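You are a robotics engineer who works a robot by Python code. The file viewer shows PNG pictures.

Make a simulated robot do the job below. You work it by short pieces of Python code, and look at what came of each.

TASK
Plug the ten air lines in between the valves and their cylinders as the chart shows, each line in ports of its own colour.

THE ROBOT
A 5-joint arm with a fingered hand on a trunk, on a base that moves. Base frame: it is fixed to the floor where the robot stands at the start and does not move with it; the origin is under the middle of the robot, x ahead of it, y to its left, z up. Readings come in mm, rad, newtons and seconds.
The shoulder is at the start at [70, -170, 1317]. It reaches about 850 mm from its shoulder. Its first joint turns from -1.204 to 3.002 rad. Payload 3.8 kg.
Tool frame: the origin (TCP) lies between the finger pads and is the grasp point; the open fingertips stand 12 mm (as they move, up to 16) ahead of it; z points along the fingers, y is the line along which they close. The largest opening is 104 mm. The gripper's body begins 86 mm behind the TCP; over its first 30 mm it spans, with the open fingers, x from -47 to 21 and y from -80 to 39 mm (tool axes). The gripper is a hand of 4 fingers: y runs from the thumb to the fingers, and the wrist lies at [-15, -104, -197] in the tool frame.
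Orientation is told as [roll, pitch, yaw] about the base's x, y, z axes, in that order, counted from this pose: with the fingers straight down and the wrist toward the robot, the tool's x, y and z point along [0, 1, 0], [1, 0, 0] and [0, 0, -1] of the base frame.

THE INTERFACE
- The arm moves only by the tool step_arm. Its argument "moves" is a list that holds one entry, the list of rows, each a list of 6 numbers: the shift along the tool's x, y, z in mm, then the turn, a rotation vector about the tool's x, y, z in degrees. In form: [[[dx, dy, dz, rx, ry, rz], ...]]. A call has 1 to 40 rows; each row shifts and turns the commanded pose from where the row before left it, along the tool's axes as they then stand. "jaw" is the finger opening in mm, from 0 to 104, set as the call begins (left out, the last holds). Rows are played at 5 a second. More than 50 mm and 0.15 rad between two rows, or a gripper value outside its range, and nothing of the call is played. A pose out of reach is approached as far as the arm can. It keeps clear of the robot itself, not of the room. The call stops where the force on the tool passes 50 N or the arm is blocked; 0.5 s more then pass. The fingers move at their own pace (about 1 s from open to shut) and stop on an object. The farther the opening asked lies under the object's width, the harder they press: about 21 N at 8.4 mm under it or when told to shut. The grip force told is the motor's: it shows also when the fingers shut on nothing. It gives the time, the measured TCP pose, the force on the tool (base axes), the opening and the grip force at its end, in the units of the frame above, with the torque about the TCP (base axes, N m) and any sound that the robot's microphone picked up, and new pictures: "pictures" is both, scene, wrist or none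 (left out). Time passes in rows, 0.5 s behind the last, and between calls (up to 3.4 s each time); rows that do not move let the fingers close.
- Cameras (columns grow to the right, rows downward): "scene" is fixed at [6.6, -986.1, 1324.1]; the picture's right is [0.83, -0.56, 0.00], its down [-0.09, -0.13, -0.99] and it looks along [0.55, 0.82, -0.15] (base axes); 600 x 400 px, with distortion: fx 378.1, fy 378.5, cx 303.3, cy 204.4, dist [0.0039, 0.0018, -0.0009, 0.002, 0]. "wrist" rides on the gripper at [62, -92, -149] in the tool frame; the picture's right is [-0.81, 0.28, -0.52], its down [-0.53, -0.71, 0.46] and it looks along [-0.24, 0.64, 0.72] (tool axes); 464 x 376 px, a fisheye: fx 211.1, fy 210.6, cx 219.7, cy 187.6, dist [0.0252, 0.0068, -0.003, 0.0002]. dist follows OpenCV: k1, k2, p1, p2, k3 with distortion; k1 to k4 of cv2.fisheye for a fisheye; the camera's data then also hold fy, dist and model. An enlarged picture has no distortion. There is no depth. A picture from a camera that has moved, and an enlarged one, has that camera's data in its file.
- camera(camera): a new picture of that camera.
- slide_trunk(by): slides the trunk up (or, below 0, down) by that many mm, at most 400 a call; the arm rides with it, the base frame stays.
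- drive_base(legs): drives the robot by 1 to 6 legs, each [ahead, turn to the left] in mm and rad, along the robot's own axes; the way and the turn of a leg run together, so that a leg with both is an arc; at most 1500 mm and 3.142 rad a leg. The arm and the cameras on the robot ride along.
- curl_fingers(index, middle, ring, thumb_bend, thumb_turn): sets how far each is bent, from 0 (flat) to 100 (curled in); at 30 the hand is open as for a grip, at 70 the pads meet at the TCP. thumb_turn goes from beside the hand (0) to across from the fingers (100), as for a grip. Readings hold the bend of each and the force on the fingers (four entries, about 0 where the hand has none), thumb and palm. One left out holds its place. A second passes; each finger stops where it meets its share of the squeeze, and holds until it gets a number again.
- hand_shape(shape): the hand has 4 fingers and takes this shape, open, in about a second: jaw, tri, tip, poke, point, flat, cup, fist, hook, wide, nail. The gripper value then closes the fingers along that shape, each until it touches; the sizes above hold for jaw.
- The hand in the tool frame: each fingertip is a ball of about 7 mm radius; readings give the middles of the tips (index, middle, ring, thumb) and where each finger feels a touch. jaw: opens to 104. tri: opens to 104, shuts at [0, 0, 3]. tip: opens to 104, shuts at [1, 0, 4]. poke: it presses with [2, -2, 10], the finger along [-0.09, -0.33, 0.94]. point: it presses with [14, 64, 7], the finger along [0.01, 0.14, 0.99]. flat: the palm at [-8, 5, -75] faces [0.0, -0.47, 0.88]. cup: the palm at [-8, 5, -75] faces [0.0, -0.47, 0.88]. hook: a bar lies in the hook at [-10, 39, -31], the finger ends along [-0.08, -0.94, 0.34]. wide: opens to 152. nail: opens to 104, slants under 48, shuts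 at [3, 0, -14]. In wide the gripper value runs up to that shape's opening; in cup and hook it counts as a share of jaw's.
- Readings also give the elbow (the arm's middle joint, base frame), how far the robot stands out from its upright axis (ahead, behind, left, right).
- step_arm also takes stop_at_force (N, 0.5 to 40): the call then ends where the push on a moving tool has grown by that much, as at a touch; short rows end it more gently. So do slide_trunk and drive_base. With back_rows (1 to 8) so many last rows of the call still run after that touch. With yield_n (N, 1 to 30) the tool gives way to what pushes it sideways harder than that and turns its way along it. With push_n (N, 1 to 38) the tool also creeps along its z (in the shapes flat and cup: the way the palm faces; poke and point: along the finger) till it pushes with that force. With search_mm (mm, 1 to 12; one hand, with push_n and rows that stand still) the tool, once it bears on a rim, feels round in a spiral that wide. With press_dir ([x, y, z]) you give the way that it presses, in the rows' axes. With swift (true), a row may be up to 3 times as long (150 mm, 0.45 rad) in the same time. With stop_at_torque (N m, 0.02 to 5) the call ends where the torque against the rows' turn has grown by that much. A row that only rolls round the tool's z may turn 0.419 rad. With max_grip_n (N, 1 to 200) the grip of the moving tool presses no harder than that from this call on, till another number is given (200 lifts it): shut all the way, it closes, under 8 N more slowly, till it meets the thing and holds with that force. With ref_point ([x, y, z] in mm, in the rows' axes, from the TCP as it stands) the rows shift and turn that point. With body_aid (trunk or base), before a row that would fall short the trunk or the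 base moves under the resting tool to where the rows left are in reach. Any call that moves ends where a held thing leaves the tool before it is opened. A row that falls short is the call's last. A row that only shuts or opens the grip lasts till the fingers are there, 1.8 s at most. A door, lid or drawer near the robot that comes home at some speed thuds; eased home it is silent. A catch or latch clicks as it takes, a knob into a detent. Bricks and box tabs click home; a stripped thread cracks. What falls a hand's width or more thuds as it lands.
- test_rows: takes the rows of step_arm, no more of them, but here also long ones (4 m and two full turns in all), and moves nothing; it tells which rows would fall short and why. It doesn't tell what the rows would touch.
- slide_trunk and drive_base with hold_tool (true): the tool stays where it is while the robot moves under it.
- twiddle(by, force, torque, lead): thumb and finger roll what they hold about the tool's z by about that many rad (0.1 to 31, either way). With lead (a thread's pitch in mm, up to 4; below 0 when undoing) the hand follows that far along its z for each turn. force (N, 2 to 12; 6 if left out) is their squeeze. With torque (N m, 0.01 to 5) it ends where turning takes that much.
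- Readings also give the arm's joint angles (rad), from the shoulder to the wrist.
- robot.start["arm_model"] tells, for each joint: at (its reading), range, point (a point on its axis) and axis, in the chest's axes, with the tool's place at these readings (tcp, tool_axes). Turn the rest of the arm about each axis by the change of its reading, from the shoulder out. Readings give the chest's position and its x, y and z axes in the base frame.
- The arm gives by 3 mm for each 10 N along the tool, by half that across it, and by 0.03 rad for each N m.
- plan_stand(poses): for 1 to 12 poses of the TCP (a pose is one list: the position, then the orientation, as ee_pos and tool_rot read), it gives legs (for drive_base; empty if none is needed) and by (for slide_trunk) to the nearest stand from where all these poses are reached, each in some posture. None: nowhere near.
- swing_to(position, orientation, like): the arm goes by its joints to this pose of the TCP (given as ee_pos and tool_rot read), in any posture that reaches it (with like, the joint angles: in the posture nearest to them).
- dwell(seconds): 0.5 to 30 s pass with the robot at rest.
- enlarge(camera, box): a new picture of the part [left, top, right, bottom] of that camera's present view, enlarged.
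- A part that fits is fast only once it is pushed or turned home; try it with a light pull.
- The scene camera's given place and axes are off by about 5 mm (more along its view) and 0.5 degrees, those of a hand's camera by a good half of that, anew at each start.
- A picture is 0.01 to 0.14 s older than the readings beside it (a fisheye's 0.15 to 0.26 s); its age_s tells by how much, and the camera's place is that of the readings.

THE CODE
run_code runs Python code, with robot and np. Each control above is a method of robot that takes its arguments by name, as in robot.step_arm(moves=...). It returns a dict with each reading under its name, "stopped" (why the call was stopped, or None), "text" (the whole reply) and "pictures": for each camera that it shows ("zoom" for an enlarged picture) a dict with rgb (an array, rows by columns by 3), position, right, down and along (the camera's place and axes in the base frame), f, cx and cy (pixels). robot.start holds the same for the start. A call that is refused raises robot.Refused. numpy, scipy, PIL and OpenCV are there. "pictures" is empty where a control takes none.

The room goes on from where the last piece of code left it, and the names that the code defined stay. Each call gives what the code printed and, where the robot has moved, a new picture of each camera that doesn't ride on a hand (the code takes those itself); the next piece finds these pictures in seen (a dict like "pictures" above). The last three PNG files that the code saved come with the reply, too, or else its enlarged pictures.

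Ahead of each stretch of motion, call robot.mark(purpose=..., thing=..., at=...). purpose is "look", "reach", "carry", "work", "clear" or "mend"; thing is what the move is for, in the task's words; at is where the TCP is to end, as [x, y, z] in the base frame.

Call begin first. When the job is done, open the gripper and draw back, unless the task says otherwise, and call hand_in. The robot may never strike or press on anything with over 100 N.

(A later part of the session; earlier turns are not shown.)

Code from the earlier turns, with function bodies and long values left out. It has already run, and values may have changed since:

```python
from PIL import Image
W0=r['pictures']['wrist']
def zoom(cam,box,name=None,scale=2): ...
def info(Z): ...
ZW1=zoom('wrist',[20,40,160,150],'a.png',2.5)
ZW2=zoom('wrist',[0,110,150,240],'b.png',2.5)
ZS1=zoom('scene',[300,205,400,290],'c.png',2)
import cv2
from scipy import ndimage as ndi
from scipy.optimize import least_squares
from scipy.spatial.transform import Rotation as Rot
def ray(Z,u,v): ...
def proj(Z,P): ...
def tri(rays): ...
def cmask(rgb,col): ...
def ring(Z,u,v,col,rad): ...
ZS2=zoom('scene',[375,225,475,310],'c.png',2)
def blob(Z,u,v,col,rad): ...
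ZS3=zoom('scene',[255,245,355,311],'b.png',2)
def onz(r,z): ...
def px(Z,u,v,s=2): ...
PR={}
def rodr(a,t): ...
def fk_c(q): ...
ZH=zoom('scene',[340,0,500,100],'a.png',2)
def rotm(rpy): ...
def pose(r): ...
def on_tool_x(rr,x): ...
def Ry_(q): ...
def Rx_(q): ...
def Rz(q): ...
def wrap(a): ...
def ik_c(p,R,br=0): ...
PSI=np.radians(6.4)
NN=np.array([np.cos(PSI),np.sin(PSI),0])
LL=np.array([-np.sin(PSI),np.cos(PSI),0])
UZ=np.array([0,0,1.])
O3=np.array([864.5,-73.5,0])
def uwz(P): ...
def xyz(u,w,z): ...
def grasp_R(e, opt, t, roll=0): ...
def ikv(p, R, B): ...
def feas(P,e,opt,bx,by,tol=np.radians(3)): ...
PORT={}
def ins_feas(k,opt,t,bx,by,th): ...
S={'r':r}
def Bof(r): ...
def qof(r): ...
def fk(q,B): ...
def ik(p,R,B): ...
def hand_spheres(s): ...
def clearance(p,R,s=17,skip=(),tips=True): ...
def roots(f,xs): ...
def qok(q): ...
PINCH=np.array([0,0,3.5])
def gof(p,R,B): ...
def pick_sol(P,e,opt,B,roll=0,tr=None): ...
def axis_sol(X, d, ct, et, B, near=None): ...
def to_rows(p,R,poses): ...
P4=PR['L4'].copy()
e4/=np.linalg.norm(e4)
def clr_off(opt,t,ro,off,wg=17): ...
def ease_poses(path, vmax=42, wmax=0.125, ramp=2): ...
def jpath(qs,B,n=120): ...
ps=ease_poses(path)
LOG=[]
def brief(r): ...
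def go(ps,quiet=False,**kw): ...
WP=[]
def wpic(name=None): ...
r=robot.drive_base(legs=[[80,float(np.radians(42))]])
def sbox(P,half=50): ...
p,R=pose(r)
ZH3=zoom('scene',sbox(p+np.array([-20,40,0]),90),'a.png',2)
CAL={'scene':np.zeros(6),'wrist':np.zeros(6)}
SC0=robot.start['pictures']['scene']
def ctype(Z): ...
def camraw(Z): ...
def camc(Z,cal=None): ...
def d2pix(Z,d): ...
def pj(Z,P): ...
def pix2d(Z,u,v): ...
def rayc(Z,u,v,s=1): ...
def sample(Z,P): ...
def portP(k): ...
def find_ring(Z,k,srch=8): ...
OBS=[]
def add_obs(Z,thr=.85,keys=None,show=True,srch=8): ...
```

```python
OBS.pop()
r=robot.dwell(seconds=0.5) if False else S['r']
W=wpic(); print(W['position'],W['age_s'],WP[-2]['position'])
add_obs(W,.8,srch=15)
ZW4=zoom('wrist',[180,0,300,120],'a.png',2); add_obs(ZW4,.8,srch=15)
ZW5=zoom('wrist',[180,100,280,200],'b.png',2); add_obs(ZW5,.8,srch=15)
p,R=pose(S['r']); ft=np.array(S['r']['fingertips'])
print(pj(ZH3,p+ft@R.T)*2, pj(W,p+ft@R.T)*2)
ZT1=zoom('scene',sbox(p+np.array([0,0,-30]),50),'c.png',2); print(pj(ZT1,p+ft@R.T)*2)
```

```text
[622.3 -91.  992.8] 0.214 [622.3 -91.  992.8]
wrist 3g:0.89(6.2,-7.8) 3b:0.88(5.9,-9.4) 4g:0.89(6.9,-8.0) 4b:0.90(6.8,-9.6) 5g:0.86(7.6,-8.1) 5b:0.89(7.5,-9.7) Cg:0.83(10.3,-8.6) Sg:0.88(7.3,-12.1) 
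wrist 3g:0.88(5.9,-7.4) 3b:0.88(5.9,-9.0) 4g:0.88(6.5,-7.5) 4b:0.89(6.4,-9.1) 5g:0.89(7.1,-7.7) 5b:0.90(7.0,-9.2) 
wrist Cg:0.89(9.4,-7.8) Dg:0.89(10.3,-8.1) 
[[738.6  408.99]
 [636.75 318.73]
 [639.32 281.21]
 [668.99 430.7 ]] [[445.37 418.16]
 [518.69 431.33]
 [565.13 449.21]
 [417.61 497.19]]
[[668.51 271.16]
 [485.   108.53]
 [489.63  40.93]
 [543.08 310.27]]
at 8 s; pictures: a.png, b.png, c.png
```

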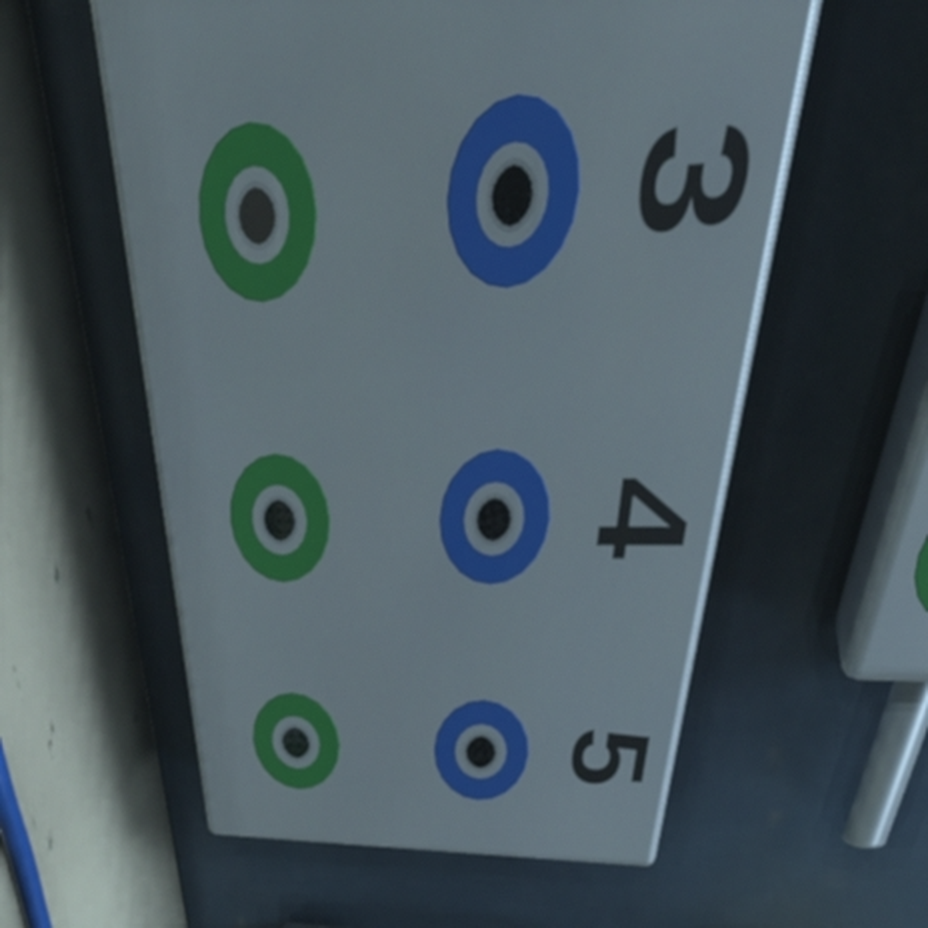

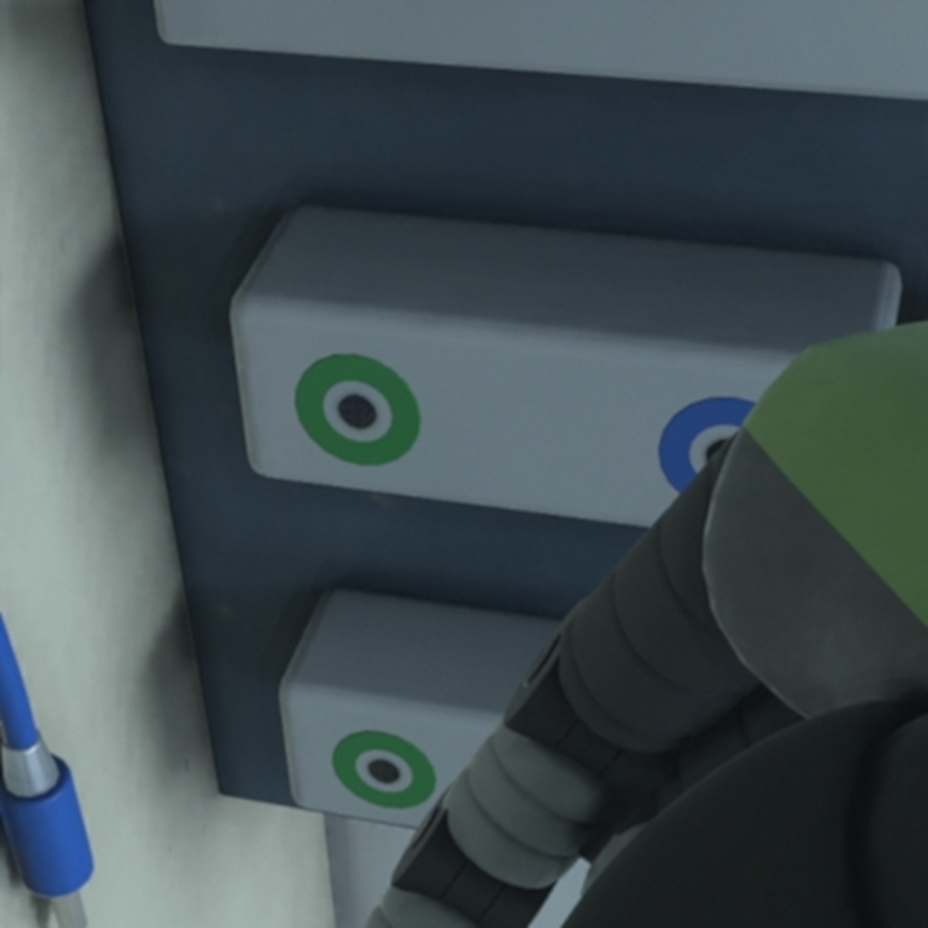

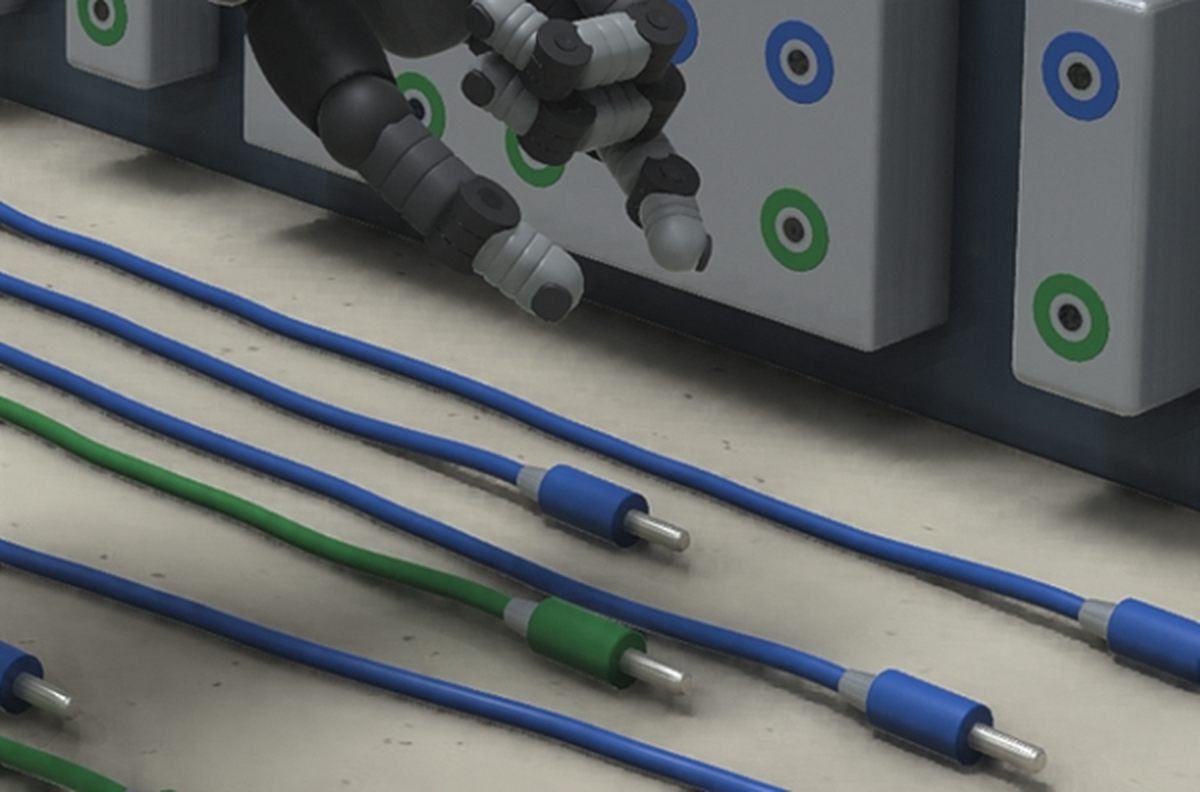

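```python
ZW6=zoom('wrist',[180,180,260,270],None)
def overlay(Z,pts,name,s=2,circ=None,lines=()):
    im=cv2.resize(Z['rgb'],None,fx=s,fy=s,interpolation=cv2.INTER_CUBIC).copy()
    for i,P in enumerate(pts):
        u,v=(pj(Z,P)+.5)*s-.5; cv2.drawMarker(im,(int(round(u)),int(round(v))),(255,0,0),cv2.MARKER_CROSS,9,1)
        if circ:
            o,M=camc(Z); d=P-o; d/=np.linalg.norm(d); a=np.cross(d,UZ); a/=np.linalg.norm(a); b=np.cross(d,a); tt=np.linspace(0,2*np.pi,40)
            q=(pj(Z,P+circ*(np.outer(np.cos(tt),a)+np.outer(np.sin(tt),b)))+.5)*s-.5; cv2.polylines(im,[np.round(q*16).astype(np.int32)],True,(255,255,0),1,cv2.LINE_AA,4)
    for Ls in lines:
        q=(pj(Z,np.array(Ls))+.5)*s-.5; cv2.polylines(im,[np.round(q*16).astype(np.int32)],False,(255,0,255),1,cv2.LINE_AA,4)
    Image.fromarray(im).save(name); return im
p,R=pose(S['r']); ft=np.array(S['r']['fingertips'])
FOBS=[]
def addF(Z,P,u,v,s=2,sig=.7): FOBS.append((Z,np.array(P),pix2d(Z,(u+.5)/s-.5,(v+.5)/s-.5),sig))
addF(ZT1,p+R@ft[0],676,243); addF(ZT1,p+R@ft[3],553,287)
p0,R0_=np.array([429.4,-627.3,1437.7]),rotm([0,-.001,0]); addF(ZH,p0+R0_@np.array([-.6,58.2,3.1]),746,493); addF(ZH,p0+R0_@np.array([0,-59.2,1.8]),312,413)
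KEYS=list(PORT); LAY0={k:np.array(v) for k,v in PORT.items()}
def layout(x):
    pv,uB,uA,zg,hv,hc,uS,hS=x; o={}
    for k,u in {'A':uA,'B':uB,'1':2*pv,'2':pv,'3':0,'4':-pv,'5':-2*pv,'C':-uB,'D':-uA}.items():
        o[k+'g']=(u,zg); o[k+'b']=(u,zg+(hv if k.isdigit() else hc))
    o['Sb']=(uS,zg+hS); o['Sg']=(-uS,zg+hS); return o
KOBS=[]
XB=np.r_[np.zeros(12),864.5,-73.5,PSI,45,177.5,265.5,917,47,63.5,51,140]
def bundle(show=True):
    global XB,O3,NN,LL,PSI,PORT
    raw=[camraw(Z) for Z,_,_ in OBS]; ty=[ctype(Z) for Z,_,_ in OBS]
    oo=np.array([x[0] for x in raw]); MM=np.array([x[1] for x in raw]); isw=np.array([t=='wrist' for t in ty]); dd=np.array([o[2] for o in OBS])
    def res(x):
        cal={'scene':x[:6],'wrist':x[6:12]}; lay=layout(x[15:]); l=np.array([-np.sin(x[14]),np.cos(x[14]),0]); PP={k:np.array([x[12],x[13],0])+v[0]*l+v[1]*UZ for k,v in lay.items()}
        P=np.array([PP[k] for _,k,_ in OBS]); d=np.einsum('nij,ni->nj',MM,P-oo)
        d=np.where(isw[:,None],(d-x[6:9])@Rot.from_rotvec(x[9:12]).as_matrix(),(d-x[:3])@Rot.from_rotvec(x[3:6]).as_matrix())
        dist=np.linalg.norm(d,axis=1); e=np.cross(d,dd); sig=np.where(isw,0.35+dist*0.0006,0.25)
        out=[(e/sig[:,None]).ravel(),x[:3]/5,x[3:6]/.009,x[6:9]/3,x[9:12]/.005]
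        for Z,Pf,df,sg in FOBS:
            o,M=camc(Z,cal); out.append(np.cross((Pf-o)@M,df)/sg)
        for k,Pk,sg in KOBS: out.append((PP[k]-Pk)/sg)
        res.e=np.linalg.norm(e,axis=1); return np.concatenate(out)
    sol=least_squares(res,XB,loss='soft_l1',f_scale=2,x_scale=np.r_[[1]*3,[.002]*3,[1]*3,[.002]*3,1,1,.002,[1]*8]); XB=x=sol.x; res(x)
    CAL['scene']=x[:6].copy(); CAL['wrist']=x[6:12].copy(); O3=np.array([x[12],x[13],0]); PSI=x[14]; NN=np.array([np.cos(PSI),np.sin(PSI),0]); LL=np.array([-np.sin(PSI),np.cos(PSI),0]); PORT=layout(x[15:])
    if show:
        sd=np.sqrt(np.diag(np.linalg.inv(sol.jac.T@sol.jac)))
        print('scene',x[:3],np.degrees(x[3:6]),'wrist',x[6:9],np.degrees(x[9:12])); print('panel',x[12:14],np.degrees(x[14]),x[15:],'sd',sd[12:14],sd[18]); print('rms scene',np.sqrt((res.e[~isw]**2).mean()),'wrist',np.sqrt((res.e[isw]**2).mean()))
        print('F',[round(float(np.linalg.norm(np.cross((Pf-camc(Z)[0])@camc(Z)[1],df))),1) for Z,Pf,df,sg in FOBS])
bundle()
overlay(ZW6,p+ft[[0,3]]@R.T,'a.png',2,7); overlay(ZT1,p+ft@R.T,'b.png',2,7); None
```

```text
scene [ 3.19  0.84 -2.76] [-0.2  -0.23  0.28] wrist [-0.28  1.52 -3.11] [ 0.03  0.1  -0.03]
panel [869.86 -65.57] 6.266661149474931 [ 46.01 179.99 269.98 907.06  47.12  64.13  51.99 141.22] sd [1.82 1.84] 0.8810489549940597
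rms scene 0.05187789947626135 wrist 0.2705541330605716
F [0.7, 0.6, 1.2, 0.6]
at 8 s; pictures: a.png, b.png
```

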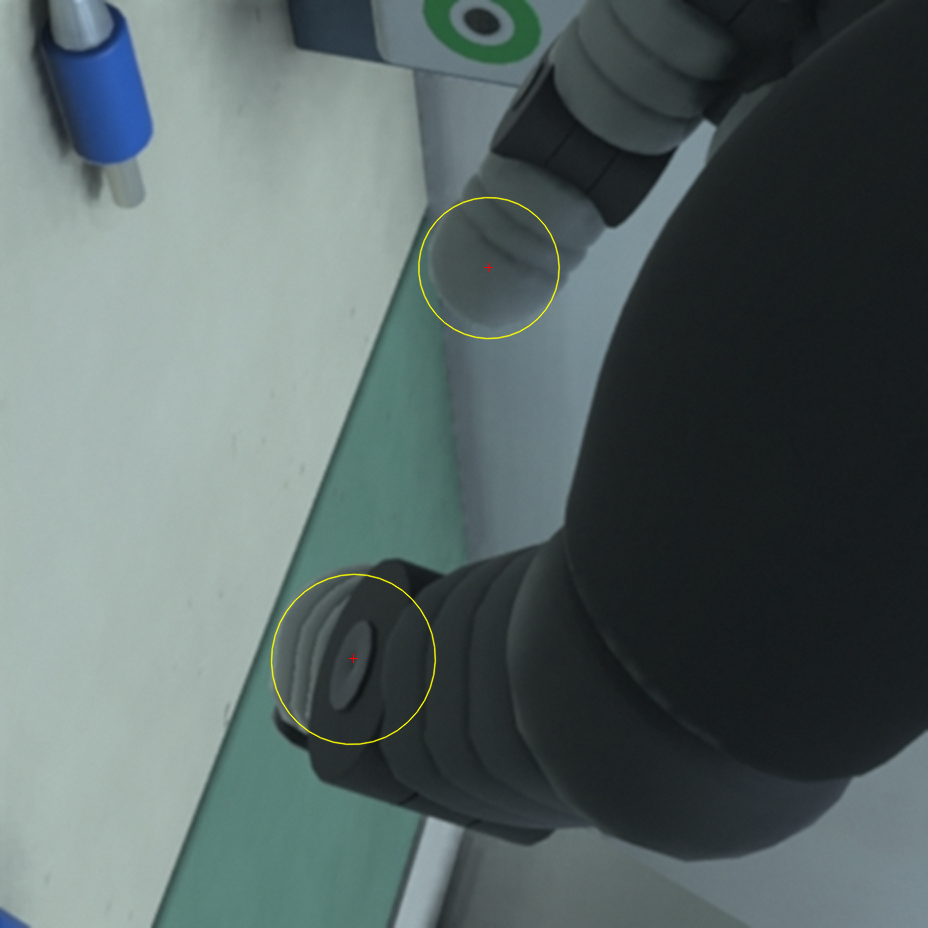

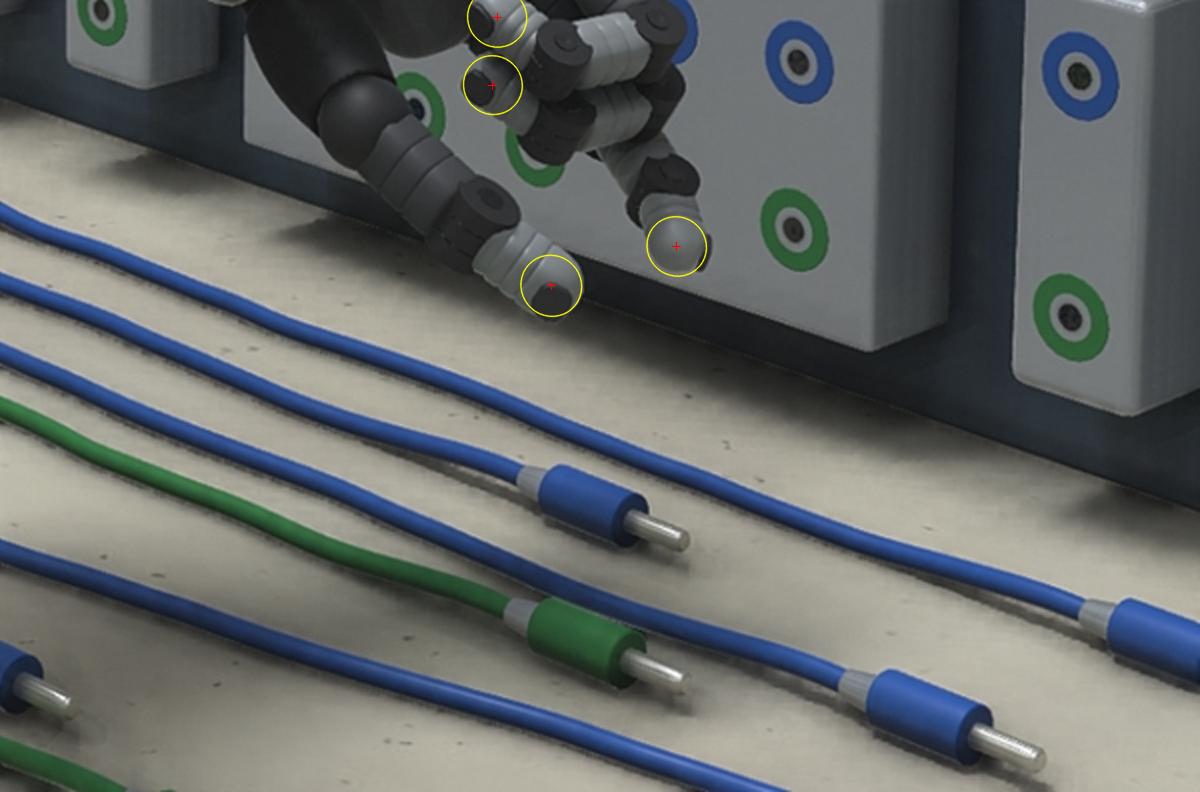

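```python
addF(ZW6,p+R@ft[0],493,264,sig=.4); addF(ZW6,p+R@ft[3],357,656,sig=.5); bundle()
WREF=WP[-1]
def wcam():
    p,R=pose(S['r']); p0,R0w=WREF['pose']; o,M=camraw(WREF); Z={k:WREF[k] for k in ('f','fy','cx','cy','dist','model')}
    M2=R@R0w.T@M; Z.update(position=p+R@R0w.T@(o-p0),right=M2[:,0],down=M2[:,1],along=M2[:,2]); return Z
def zs(P,half=50,name=None):
    u,v=pj(SC0,P); u=np.clip(u,half,600-half); v=np.clip(v,half*.66,400-half*.66)
    return zoom('scene',[int(round(u-half)),int(round(v-half*.66)),int(round(u+half)),int(round(v+half*.66))],name)
def zw(P,half=40,name=None):
    u,v=pj(wcam(),P); u=np.clip(u,half,464-half); v=np.clip(v,half,376-half)
    return zoom('wrist',[int(round(u-half)),int(round(v-half)),int(round(u+half)),int(round(v+half))],name)
Pg,e=tri([rayc(ZT1,586,643,2),rayc(WP[-1],259,409,2)]); print(Pg,e)
Za=zs(Pg); Zb=zw(Pg,39,'b.png')
def crop(Z,P,half,s):
    u,v=pj(Z,P); Z2=dict(Z); x0=int(round(u))-half; y0=int(round(v))-half
    M=np.array([[s,0,-(x0-.5)*s-.5],[0,s,-(y0-.5)*s-.5]]); Z2['rgb']=cv2.warpAffine(Z['rgb'],M,(int(2*half*s),)*2,flags=cv2.INTER_CUBIC)
    Z2['f']=Z['f']*s; Z2['cx']=Z['cx']*s+M[0,2]; Z2['cy']=Z['cy']*s+M[1,2]
    if 'fy' in Z: Z2['fy']=Z['fy']*s
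    return Z2
Zc=crop(Za,Pg,70,7); Image.fromarray(Zc['rgb']).save('a.png')
```

```text
scene [ 2.94  0.59 -2.7 ] [-0.22 -0.22  0.3 ] wrist [-0.63  1.73 -3.03] [ 0.01  0.11 -0.01]
panel [869.68 -65.87] 6.251897381498384 [ 46.   179.94 269.91 906.85  47.12  64.13  51.99 141.21] sd [0.73 0.74] 0.34379458704807725
rms scene 0.05685800742878539 wrist 0.27568141808481555
F [0.5, 0.8, 1.3, 0.6, 0.2, 0.1]
[ 729.26 -237.77  857.21] [0.32157279426643315, 0.3215727942662083]
at 8 s; pictures: b.png, a.png
```

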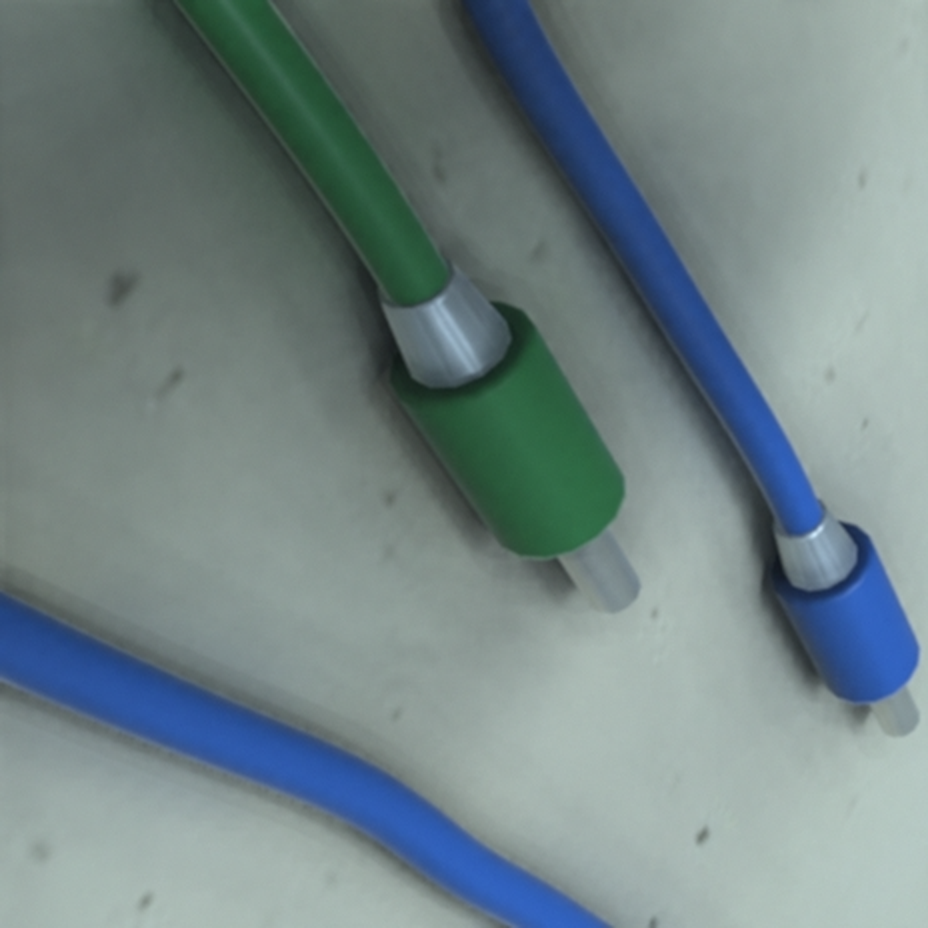

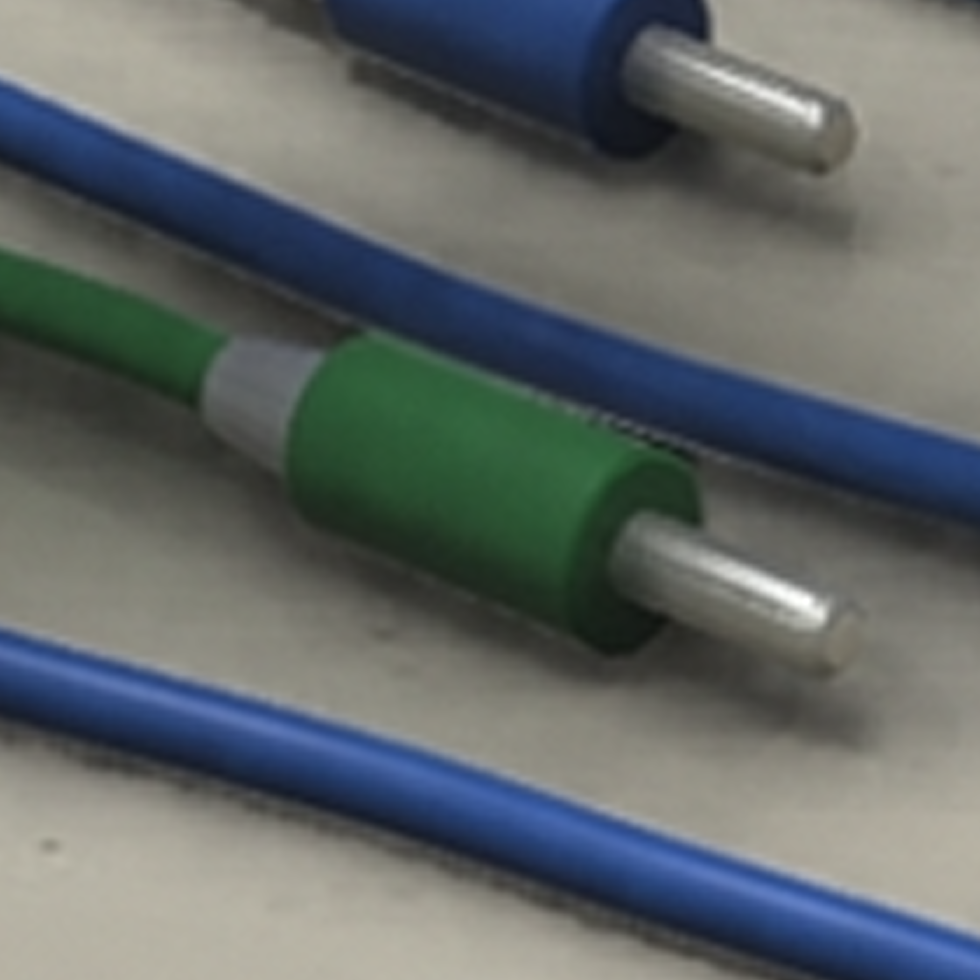

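```python
DIM=np.array([7.5,28.,3.,20.,11.])  # rb, lb, rs, ls, lt
def parts(D): rb,lb,rs,ls,lt=D; return [(-lb/2,lb/2,rb,rb),(lb/2,lb/2+ls-.4,rs,rs),(-lb/2-lt,-lb/2,3.5,5.4)]
def perp(e): a=np.cross(e,UZ); a/=np.linalg.norm(a); return a,np.cross(a,e)
def sil(o,c,e,D):
    # returns param list (part,frac,angle,kind)
    a,b=perp(e); out=[]
    for ip,(s0,s1,r0,r1) in enumerate(parts(D)):
        v=o-(c+e*(s0+s1)/2); ph=np.arctan2(v@b,v@a); dp=np.hypot(v@a,v@b); al=np.arccos(min(1,(r0+r1)/2/dp))
        for f in np.linspace(.08,.92,max(4,int((s1-s0)/1.6))):
            for sg in (1,-1): out.append((ip,f,ph+sg*al,0))
        for end,(s,r_,sn) in enumerate(((s0,r0,-1),(s1,r1,1))):
            if (ip==1 and end==0) or (ip==2 and end==1): continue
            for an in np.arange(0,2*np.pi,np.pi/(12 if ip==0 else 7)):
                n=a*np.cos(an)+b*np.sin(an); w=o-(c+e*s+n*r_); w/=np.linalg.norm(w)
                if (w@n)*(sn*(w@e))<0 and abs(w@n)>.25: out.append((ip,end,an,1))
    return np.array(out)
def silP(T,c,e,D):
    a,b=perp(e); pp=np.array(parts(D))[T[:,0].astype(int)]; f=T[:,1]; s=pp[:,0]+f*(pp[:,1]-pp[:,0]); r_=pp[:,2]+f*(pp[:,3]-pp[:,2])
    n=np.outer(np.cos(T[:,2]),a)+np.outer(np.sin(T[:,2]),b); tg=np.where(T[:,3:4]==0,e,np.cross(e,n))
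    return c+np.outer(s,e)+n*r_[:,None],tg,c+np.outer((pp[:,0]+pp[:,1])/2,e)
def hand_dense(r):
    ft=np.array(r['fingertips']); s=ft[0,1]-ft[3,1]-14; H=hand_spheres(s); H[0,:3]=ft[0]; H[6,:3]=ft[3]; H[[1,2,3,4,5,7,8,9],1]+=(ft[0,1]+ft[3,1])/2
    L=[H[:26]]
    for i in (0,1,2,3,4,6,7,8,9,11,12,13,15,16,17,18,19):
        for f in (.33,.66): L.append((H[i]*(1-f)+H[i+1]*f)[None])
    H=np.vstack(L); p,R=pose(r); return p+H[:,:3]@R.T,H[:,3]
def visible(P,o,c,e,D,hand,T):
    d=o-P; L=np.linalg.norm(d,axis=1); d/=L[:,None]; ok=np.ones(len(P),bool)
    ts=np.arange(1,50,1.); Q=P[:,None]+d[:,None]*ts[None,:,None]-c; s=Q@e; rr=np.linalg.norm(Q-s[...,None]*e,axis=2)
    for ip,(s0,s1,r0,r1) in enumerate(parts(D)+[(-D[1]/2-D[4]-40,-D[1]/2-D[4],3,3)]):
        ok&=~(((s>s0)&(s<s1)&(rr<r0+(r1-r0)*(s-s0)/(s1-s0)+.4)).any(1)&(T[:,0]!=ip))
    if hand is not None:
        C,rad=hand; v=C[None]-P[:,None]; t=np.clip((v*d[:,None]).sum(2),0,L[:,None]-30); dist=np.linalg.norm(v-t[...,None]*d[:,None],axis=2); ok&=~(dist<rad+.8).any(1)
    return ok
def edges(Z,c,e,D,col,rng,hand):
    o,M=camc(Z); T=sil(o,c,e,D); P,tg,cen=silP(T,c,e,D); vis=visible(P,o,c,e,D,hand,T); T,P,tg,cen=T[vis],P[vis],tg[vis],cen[vis]
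    if len(T)==0: return None
    d=P-o; d/=np.linalg.norm(d,axis=1)[:,None]; n=np.cross(tg,d); n/=np.linalg.norm(n,axis=1)[:,None]; n*=np.sign(((P-cen)*n).sum(1))[:,None]
    st=.1; xs=np.arange(-rng-1.5,rng+1.51,st); tt=tg-d*(tg*d).sum(1)[:,None]; tt/=np.linalg.norm(tt,axis=1)[:,None]
    I=np.mean([sample(Z,P[:,None]+n[:,None]*xs[None,:,None]+tt[:,None]*k).astype(float) for k in (-.5,0,.5)],0)
    f=I; Rr,G,Bb=f[...,0],f[...,1],f[...,2]; chroma=(Bb-(Rr+G)/2) if col=='b' else (G-(Rr+Bb)/2); m=chroma/(f.max(2)+25)
    gm=-ndi.gaussian_filter1d(m,3,axis=1,order=1)/st; gi=np.linalg.norm(ndi.gaussian_filter1d(f,2.5,axis=1,order=1),axis=2)/st/200
    sc=np.where((T[:,0]==0)[:,None],gm,gi)*np.exp(-.5*(xs/(rng*1.0))**2); sc[:,abs(xs)>rng]=-1
    j=sc.argmax(1); q=sc[np.arange(len(j)),j]; uv=pj(Z,P); H,Wd=Z['rgb'].shape[:2]
    keep=(q>np.where(T[:,0]==0,.07,.06))&(abs(xs[j])<rng-.15)&(uv[:,0]>3)&(uv[:,1]>3)&(uv[:,0]<Wd-3)&(uv[:,1]<H-3)
    return T[keep],(P+n*xs[j][:,None])[keep],n[keep],np.array([1,.5,.35])[T[keep,0].astype(int)]
def fit_plug(Zs,c,e,col,rngs=(4,3,2,1.5,1,1),hand=None,prior=None,dims=False,verbose=True):
    c=np.array(c,float); e=np.array(e,float); e/=np.linalg.norm(e); D=DIM.copy()
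    for rng in rngs:
        E=[x for x in (edges(Z,c,e,D,col,rng,hand) for Z in Zs) if x is not None and len(x[0])]; a,b=perp(e)
        def unpack(x): e2=e+a*x[3]/30+b*x[4]/30; return c+x[:3],e2/np.linalg.norm(e2),(D+x[5:] if dims else D)
        def res(x):
            c2,e2,D2=unpack(x); o=[((silP(T,c2,e2,D2)[0]-Q)*n).sum(1)*w/.25 for T,Q,n,w in E]; res.n=[len(k) for k in o]; res.r=np.concatenate(o) if o else np.zeros(1)
            o.append(x/10)
            if prior: o.append(prior(c2,e2))
            return np.concatenate(o)
        sol=least_squares(res,np.zeros(10 if dims else 5),loss='cauchy',f_scale=max(1,rng)); res(sol.x); c,e,D=unpack(sol.x)
    if verbose: print('  fit c',c,'uwz',uwz(c),'e(u,w,z)',np.round([e@LL,-e@NN,e[2]],3).tolist(),'n',res.n,'med',round(float(np.median(abs(res.r))*.25),2),'sd',np.sqrt(np.diag(np.linalg.inv(sol.jac.T@sol.jac)))[:5])
    return (c,e,D) if dims else (c,e)
def draw_plug(Z,c,e,size=500,half_mm=45,extra=(),hand=None):
    o,M=camc(Z); a,b=perp((c-o)/np.linalg.norm(c-o)); k=max(np.linalg.norm(pj(Z,c+a)-pj(Z,c)),np.linalg.norm(pj(Z,c+b)-pj(Z,c))); half=int(half_mm*k); Zc=crop(Z,c+e*5,half,size/(2*half)); im=cv2.resize(Zc['rgb'],(size,size)).copy()
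    T=sil(o,c,e,DIM); P=silP(T,c,e,DIM)[0]; vis=visible(P,o,c,e,DIM,hand,T)
    for (u,v),ok in zip(pj(Zc,P),vis): cv2.circle(im,(int(u*16),int(v*16)),20,(255,255,0) if ok else (255,0,0),-1,cv2.LINE_AA,4)
    for X in extra:
        u,v=pj(Zc,X); cv2.drawMarker(im,(int(round(u)),int(round(v))),(255,0,255),cv2.MARKER_CROSS,11,1)
    return im
def show_plug(Zs,c,e,name='fit.png',**kw): Image.fromarray(np.hstack([draw_plug(Z,c,e,**kw) for Z in Zs])).save(name)
c,e,D=fit_plug([Za,Zb],Pg,e4,'g',dims=True); print(D); DIM=D; c,e,D=fit_plug([Za,Zb],c,e,'g',dims=True); print(D); DIM=D
show_plug([Za,Zb],c,e,size=600)
for k,cc in (('L3','b'),('L2','b'),('L1','b')):
    g=PR[k]+(Pg-PR['L4']); Z1_,Z2_=zs(g),zw(g,39); print(fit_plug([Z1_,Z2_],g,e4,cc,dims=True)[2])
```

```text
fit c [ 730.42 -236.41  856.67] uwz [-154.36  157.01  856.67] e(u,w,z) [-1.0, -0.01, -0.013] n [81, 72] med 0.09 sd [0.09 0.11 0.09 0.28 0.28]
[ 6.87 25.38  2.65 22.28 10.33]
  fit c [ 730.41 -236.41  856.68] uwz [-154.36  157.02  856.68] e(u,w,z) [-1.0, -0.007, -0.01] n [80, 70] med 0.07 sd [0.09 0.11 0.09 0.2  0.21]
[ 6.88 25.39  2.82 17.64 10.38]
  fit c [ 768.44 -310.08  856.38] uwz [-231.73  127.24  856.38] e(u,w,z) [-0.997, 0.053, 0.055] n [86, 63] med 0.07 sd [0.12 0.11 0.1  0.28 0.2 ]
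[ 6.84 25.61  0.99 17.42 11.27]
  fit c [ 789.33 -175.99  856.69] uwz [-100.71   91.86  856.69] e(u,w,z) [-0.996, 0.081, 0.041] n [80, 77] med 0.09 sd [0.14 0.1  0.1  0.38 0.27]
[ 6.81 25.65  2.94 16.01 11.73]
  fit c [ 845.88 -315.07  856.39] uwz [-245.12   50.79  856.39] e(u,w,z) [-0.997, 0.062, 0.055] n [88, 65] med 0.1 sd [0.17 0.11 0.11 0.36 0.21]
[ 6.78 25.63  0.76 17.63 11.16]
at 8 s; pictures: fit.png
```

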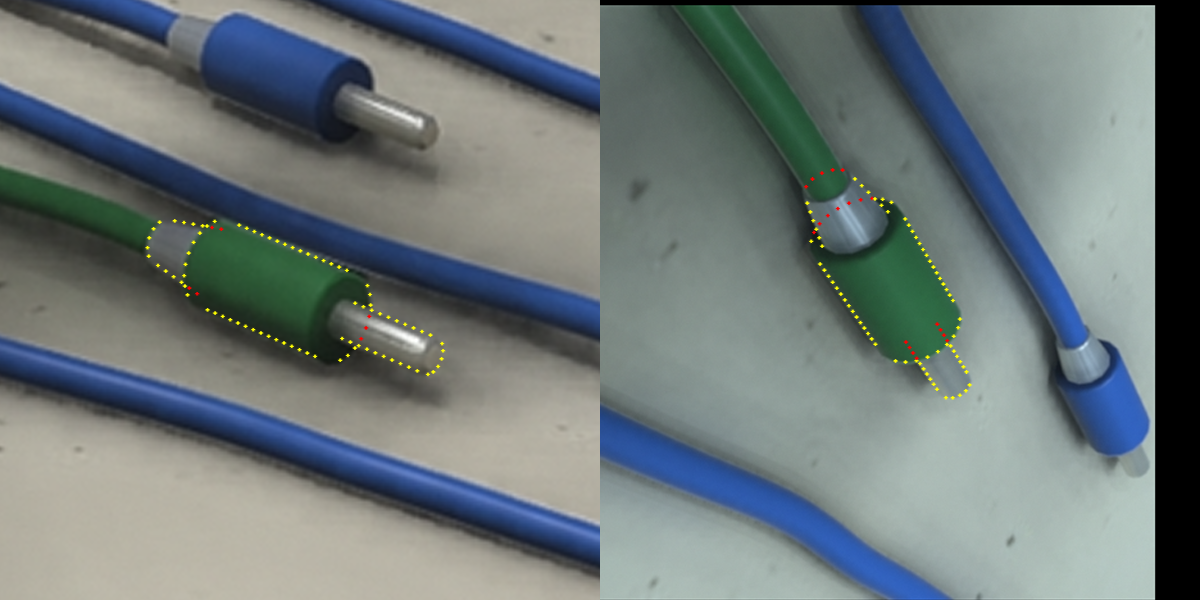

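```python
DIM=np.array([6.9,25.6,2.9,17.9,10.8]); ZT=849.7; ZP=856.7; GB=3.0
def cur_pinch(): p,R=pose(S['r']); return p+R@PINCH
def tilt_pose(P,e,opt,B,roll=0):
    s=pick_sol(P,e,opt,B,roll,tr=(5,65)); assert s,'no solution'; return s[0]
def flat(e): e=np.array([e[0],e[1],0.]); return e/np.linalg.norm(e)
def descend_path(G,e,opt,B,z1,roll=0,n=12):
    P0_=cur_pinch(); qs=[qof(S['r'])]; G1=G+z1*UZ
    for f in (.5,.8,1):
        X=P0_+(G1-P0_)*np.array([min(1,f*1.3),min(1,f*1.3),f]); qs.append(tilt_pose(X,e,opt,B,roll)[1])
    return qs
def cpath(qs,B):
    # joint path, blended at the start onto the measured pose
    path=jpath(qs,B); p,R=pose(S['r']); dp=p-path[0][0]; dR=Rot.from_matrix(R@path[0][1].T).as_rotvec(); n=len(path)
    return [(a+dp*(1-i/(n-1)),Rot.from_rotvec(dR*(1-i/(n-1))).as_matrix()@b) for i,(a,b) in enumerate(path)]
B=Bof(S['r']); eg=flat(e); G=c-GB*eg; G[2]=ZP
t,q,pp,RR=tilt_pose(G,eg,-1,B); print(np.degrees(t),q,clearance(pp,RR,24))
print([(np.degrees(x[0]),x[1],clearance(x[2],x[3],14)) for x in axis_sol(xyz(PORT['Dg'][0],16,PORT['Dg'][1]),NN,PINCH,RR.T@eg,B)])
print('fk-meas',fk(qof(S['r']),B)[0]-pose(S['r'])[0])
robot.mark(purpose='reach',thing='green air line, right plug',at=[float(x) for x in pp])
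r=go(ease_poses(cpath(descend_path(G,eg,-1,B,9),B),vmax=30),jaw=24); print(r['fingertips'])
p,R=pose(r); tips=p+np.array(r['fingertips'])[[0,3]]@R.T; print(tips-G)
Za=zs(G); Zb=zw(G,39); show_plug([Za,Zb],c,e,size=600,extra=tips)
```

```text
39.931458879424795 [-0.34  0.98  1.57 -1.17  0.75] (116.13079894435629, 10.243728283301607, 99.0)
[(np.float64(-86.50327639385523), array([ 0.3 ,  0.88,  0.69, -0.8 , -1.82]), (8.332812587090217, 18.419386691065824, 99.0))]
fk-meas [-1.11 -0.16  1.44]
t 9.0 stop: None p [ 729.3 -230.9  869.7] uwz [-148.76  157.52  869.7 ] F [0.1, 0.3, 0.2] w 25.8 gf 0.0 q [-0.35  1.    1.61 -1.22  0.76] B [73.5, 26.9, 0.73, 1317.4] {}
   err [-0.58  0.3   1.21] deg [-0.04 -0.29 -0.43] 5 rows
[[0.0, 19.1, 4.1], [-8.5, -4.6, -46.8], [-25.3, -7.3, -56.2], [-0.1, -20.6, 3.6]]
[[ 18.54   1.93  10.01]
 [-20.96  -2.14  10.25]]
at 9 s; pictures: scene, fit.png
```

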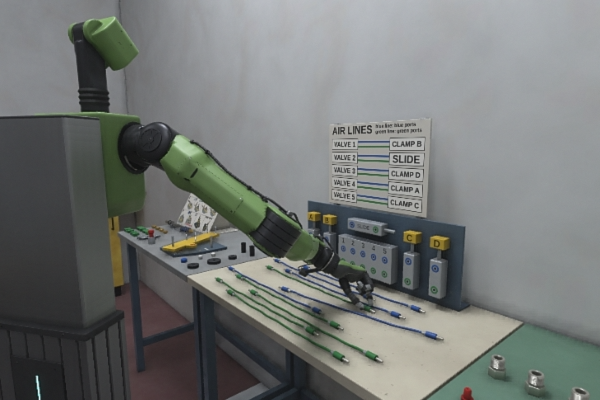

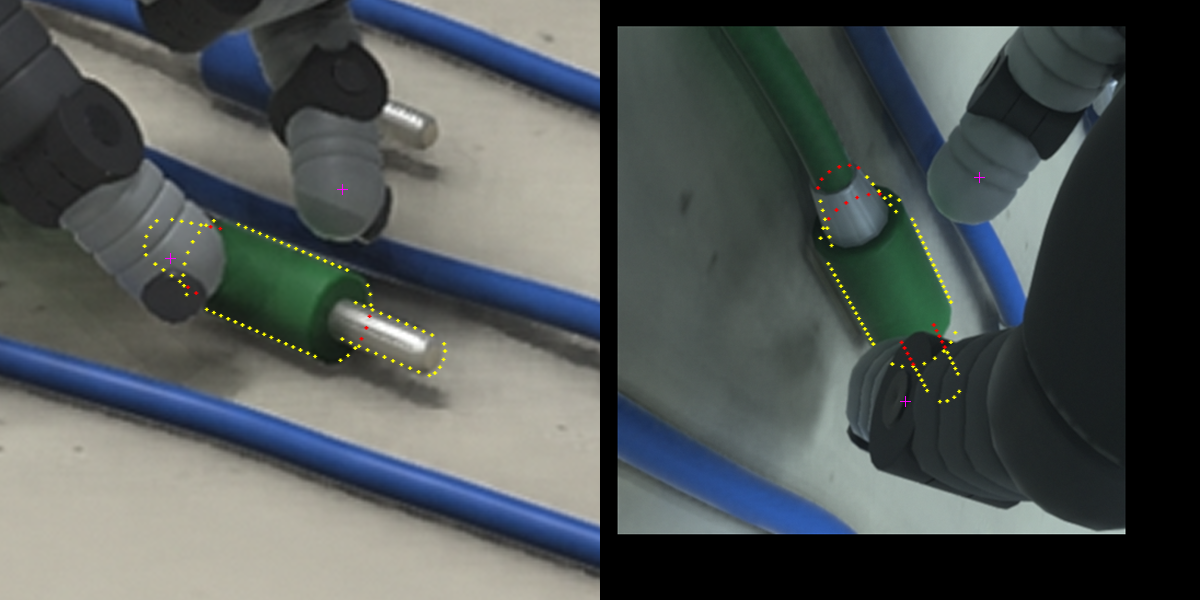

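```python
PINCH=np.array([0,0,3.8])
def near_pose(X,e,opt,B,roll=0):
    t,q,p,R=tilt_pose(X,e,opt,B,roll); return p,R
B=Bof(S['r']); X0=cur_pinch(); ps=[near_pose(X0+(G-1.5*UZ-X0)*f,eg,-1,B) for f in (.3,.55,.72,.86,1)]
r=go(ps,stop_at_force=2.5); print(r['text']); p,R=pose(r); print(p+np.array(r['fingertips'])[[0,3]]@R.T-G)
```

```text
t 10.5 stop: stopped in row 5: the force on the tool changed by as much as was asked; the commanded pose now lies on the row's line, as far along as the tool got p [ 728.4 -230.7  860.9] uwz [-148.46  158.39  860.9 ] F [0.7, 0.4, -0.3] w 23.3 gf 5.8 q [-0.34  0.98  1.58 -1.18  0.75] B [73.4, 26.9, 0.73, 1317.4] {}
   err [-1.37  0.32  2.78] deg [-0.47  0.06  0.32] 5 rows
clock: 10.5
ee_pos: [728.4, -230.7, 860.9]
tool_rot: [-0.702, 0.002, 0.122]
contact_force: [0.7, 0.4, -0.3]
torque: [0.02, 0.01, 0.0]
gripper_width: 23.3
grasp_force: 5.8
shape: tip
bend: [66.0, 95.0, 98.0, 62.0, 100.0]
finger forces: [1.7, 0.0, 0.0, 0.0, 1.3, 0.1]
fingertips: [[0.9, 12.7, 2.3], [-8.8, -4.1, -51.0], [-24.6, -7.3, -59.4], [0.4, -12.8, 0.4]]
touch: [[1.8, 9.5, 3.8], -, -, [0.8, -6.7, 2.4]]
joint angles: [-0.34, 0.984, 0.0, 1.581, 0.0, -1.18, 0.749]
elbow: [401.4, -285.2, 1129.6]
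joints allow a turn about the tool's z of: [0.0, 0.0]
trunk travel left (down, up): [-770.0, 170.0]
robot x, y, heading: [72.1, 26.5, 0.729]
stands out: [388.0, 272.0, 309.0, 656.0]
chest position: [73.4, 26.9, 1317.4]
chest axes: [[0.7451, 0.6669, 0.0001], [-0.6669, 0.7451, 0.0002], [0.0001, -0.0002, 1.0]]
stopped in row 5: the force on the tool changed by as much as was asked; the commanded pose now lies on the row's line, as far along as the tool got
[[ 11.04   3.49   1.84]
 [-14.37   1.22   3.66]]
at 10 s; pictures: scene
```

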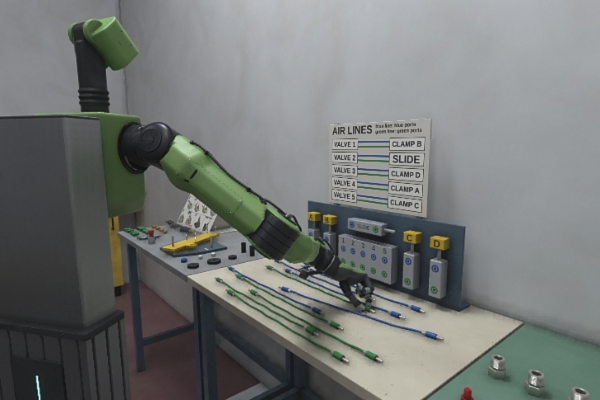

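```python
def tipsW(r=None):
    r=r or S['r']; p,R=pose(r); return p+np.array(r['fingertips'])[[0,3]]@R.T
Za=zs(G); Zb=zw(G,39); c2,e2=fit_plug([Za,Zb],c,e,'g',hand=hand_dense(S['r']),rngs=(2,1.5,1,1)); show_plug([Za,Zb],c2,e2,size=600,extra=tipsW(),hand=hand_dense(S['r']),half_mm=38)
r=robot.camera(camera='wrist'); print(r['text'])
```

```text
fit c [ 730.29 -235.78  856.59] uwz [-153.71  157.07  856.59] e(u,w,z) [-1.0, 0.004, -0.008] n [52, 31] med 0.1 sd [0.19 0.27 0.14 0.52 0.34]
taken
at 10 s; pictures: fit.png
```

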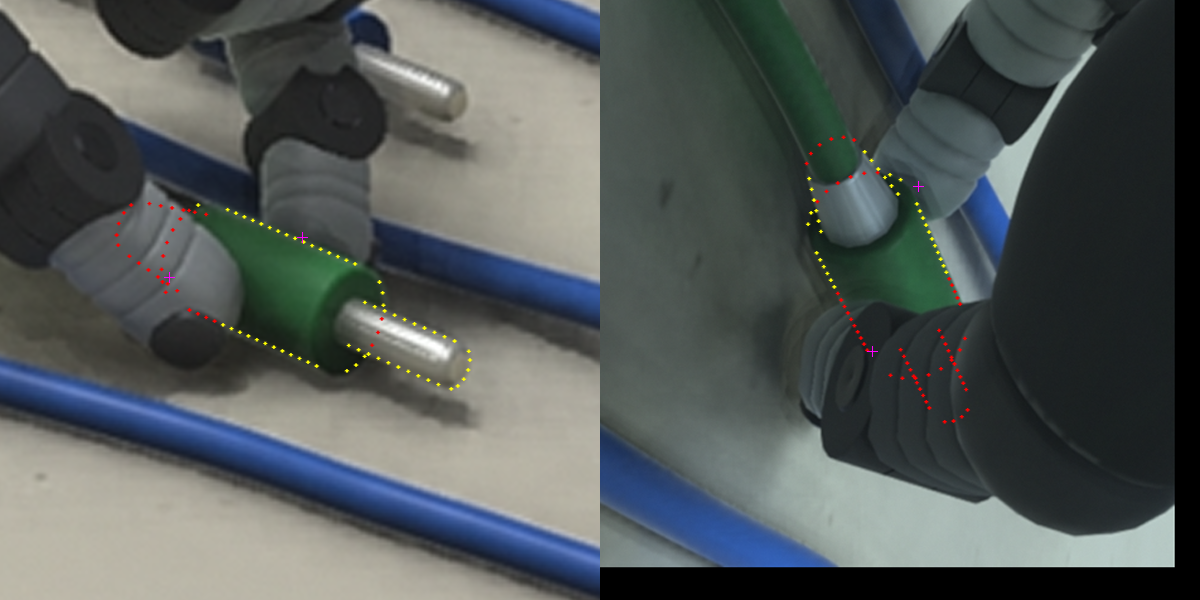

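```python
def state(r=None):
    r=r or S['r']; print('   tips',r['fingertips'][0],r['fingertips'][3],'ff',r['finger forces'],'bend',r['bend'],'touch',r.get('touch'),'T',r['torque'])
B=Bof(S['r']); X0=cur_pinch(); X1=X0-2.0*UZ+1.0*NN+1.0*eg
r=go([near_pose(X0+(X1-X0)*f,eg,-1,B) for f in (.5,1)]); state(); print(tipsW()-c2)
robot.mark(purpose='carry',thing='green air line to CLAMP D green port',at=[float(x) for x in xyz(PORT['Dg'][0],18,PORT['Dg'][1])])
r=go([pose(S['r'])]*3,jaw=0); state(); print(tipsW()-c2)
Za=zs(G); Zb=zw(G,39); c3,e3=fit_plug([Za,Zb],c2,e2,'g',hand=hand_dense(S['r']),rngs=(2,1.5,1,1)); show_plug([Za,Zb],c3,e3,size=600,extra=tipsW(),hand=hand_dense(S['r']),half_mm=38)
```

```text
t 11.3 stop: None p [ 730.2 -229.4  861.2] uwz [-147.36  156.46  861.2 ] F [-0.4, -0.6, 6.1] w 23.3 gf 0.5 q [-0.34  0.98  1.57 -1.17  0.75] B [72.6, 27.9, 0.73, 1316.8] {}
   err [0.68 2.2  2.29] deg [-0.01 -0.17  0.09] 2 rows
   tips [0.4, 16.8, 2.5] [-0.2, -17.7, 2.5] ff [4.0, 0.0, 0.1, 0.1, 2.2, 0.0] bend [63.0, 94.0, 96.0, 62.0, 100.0] touch [[4.0, 18.3, 11.3], None, None, [1.5, -20.8, 12.6]] T [-0.02, -0.05, -0.02]
[[ 16.75   7.07   2.49]
 [-17.45   2.55   2.77]]
t 12.6 stop: None p [ 731.  -230.2  860.4] uwz [-148.25  155.75  860.4 ] F [1.0, -0.7, 5.7] w 14.2 gf 20.8 q [-0.34  0.98  1.57 -1.17  0.76] B [73.1, 27.9, 0.73, 1316.7] {}
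   err [ 0.8 -0.8 -0.8] deg [ 0.18 -0.09  0.12] 3 rows
   tips [0.9, 12.9, 3.2] [-0.1, -10.1, 1.0] ff [22.2, 0.0, 0.0, 0.0, 17.0, 0.1] bend [66.0, 100.0, 100.0, 66.0, 100.0] touch [[0.5, 10.0, 5.3], None, None, [-0.4, -5.0, 3.4]] T [0.0, -0.1, 0.0]
[[13.7   5.78  0.84]
 [-9.23  3.66  3.06]]
  fit c [ 733.47 -234.89  856.11] uwz [-153.18  153.8   856.11] e(u,w,z) [-1.0, -0.016, -0.002] n [49, 24] med 0.08 sd [0.19 0.33 0.15 0.71 0.46]
at 13 s; pictures: scene, fit.png
```

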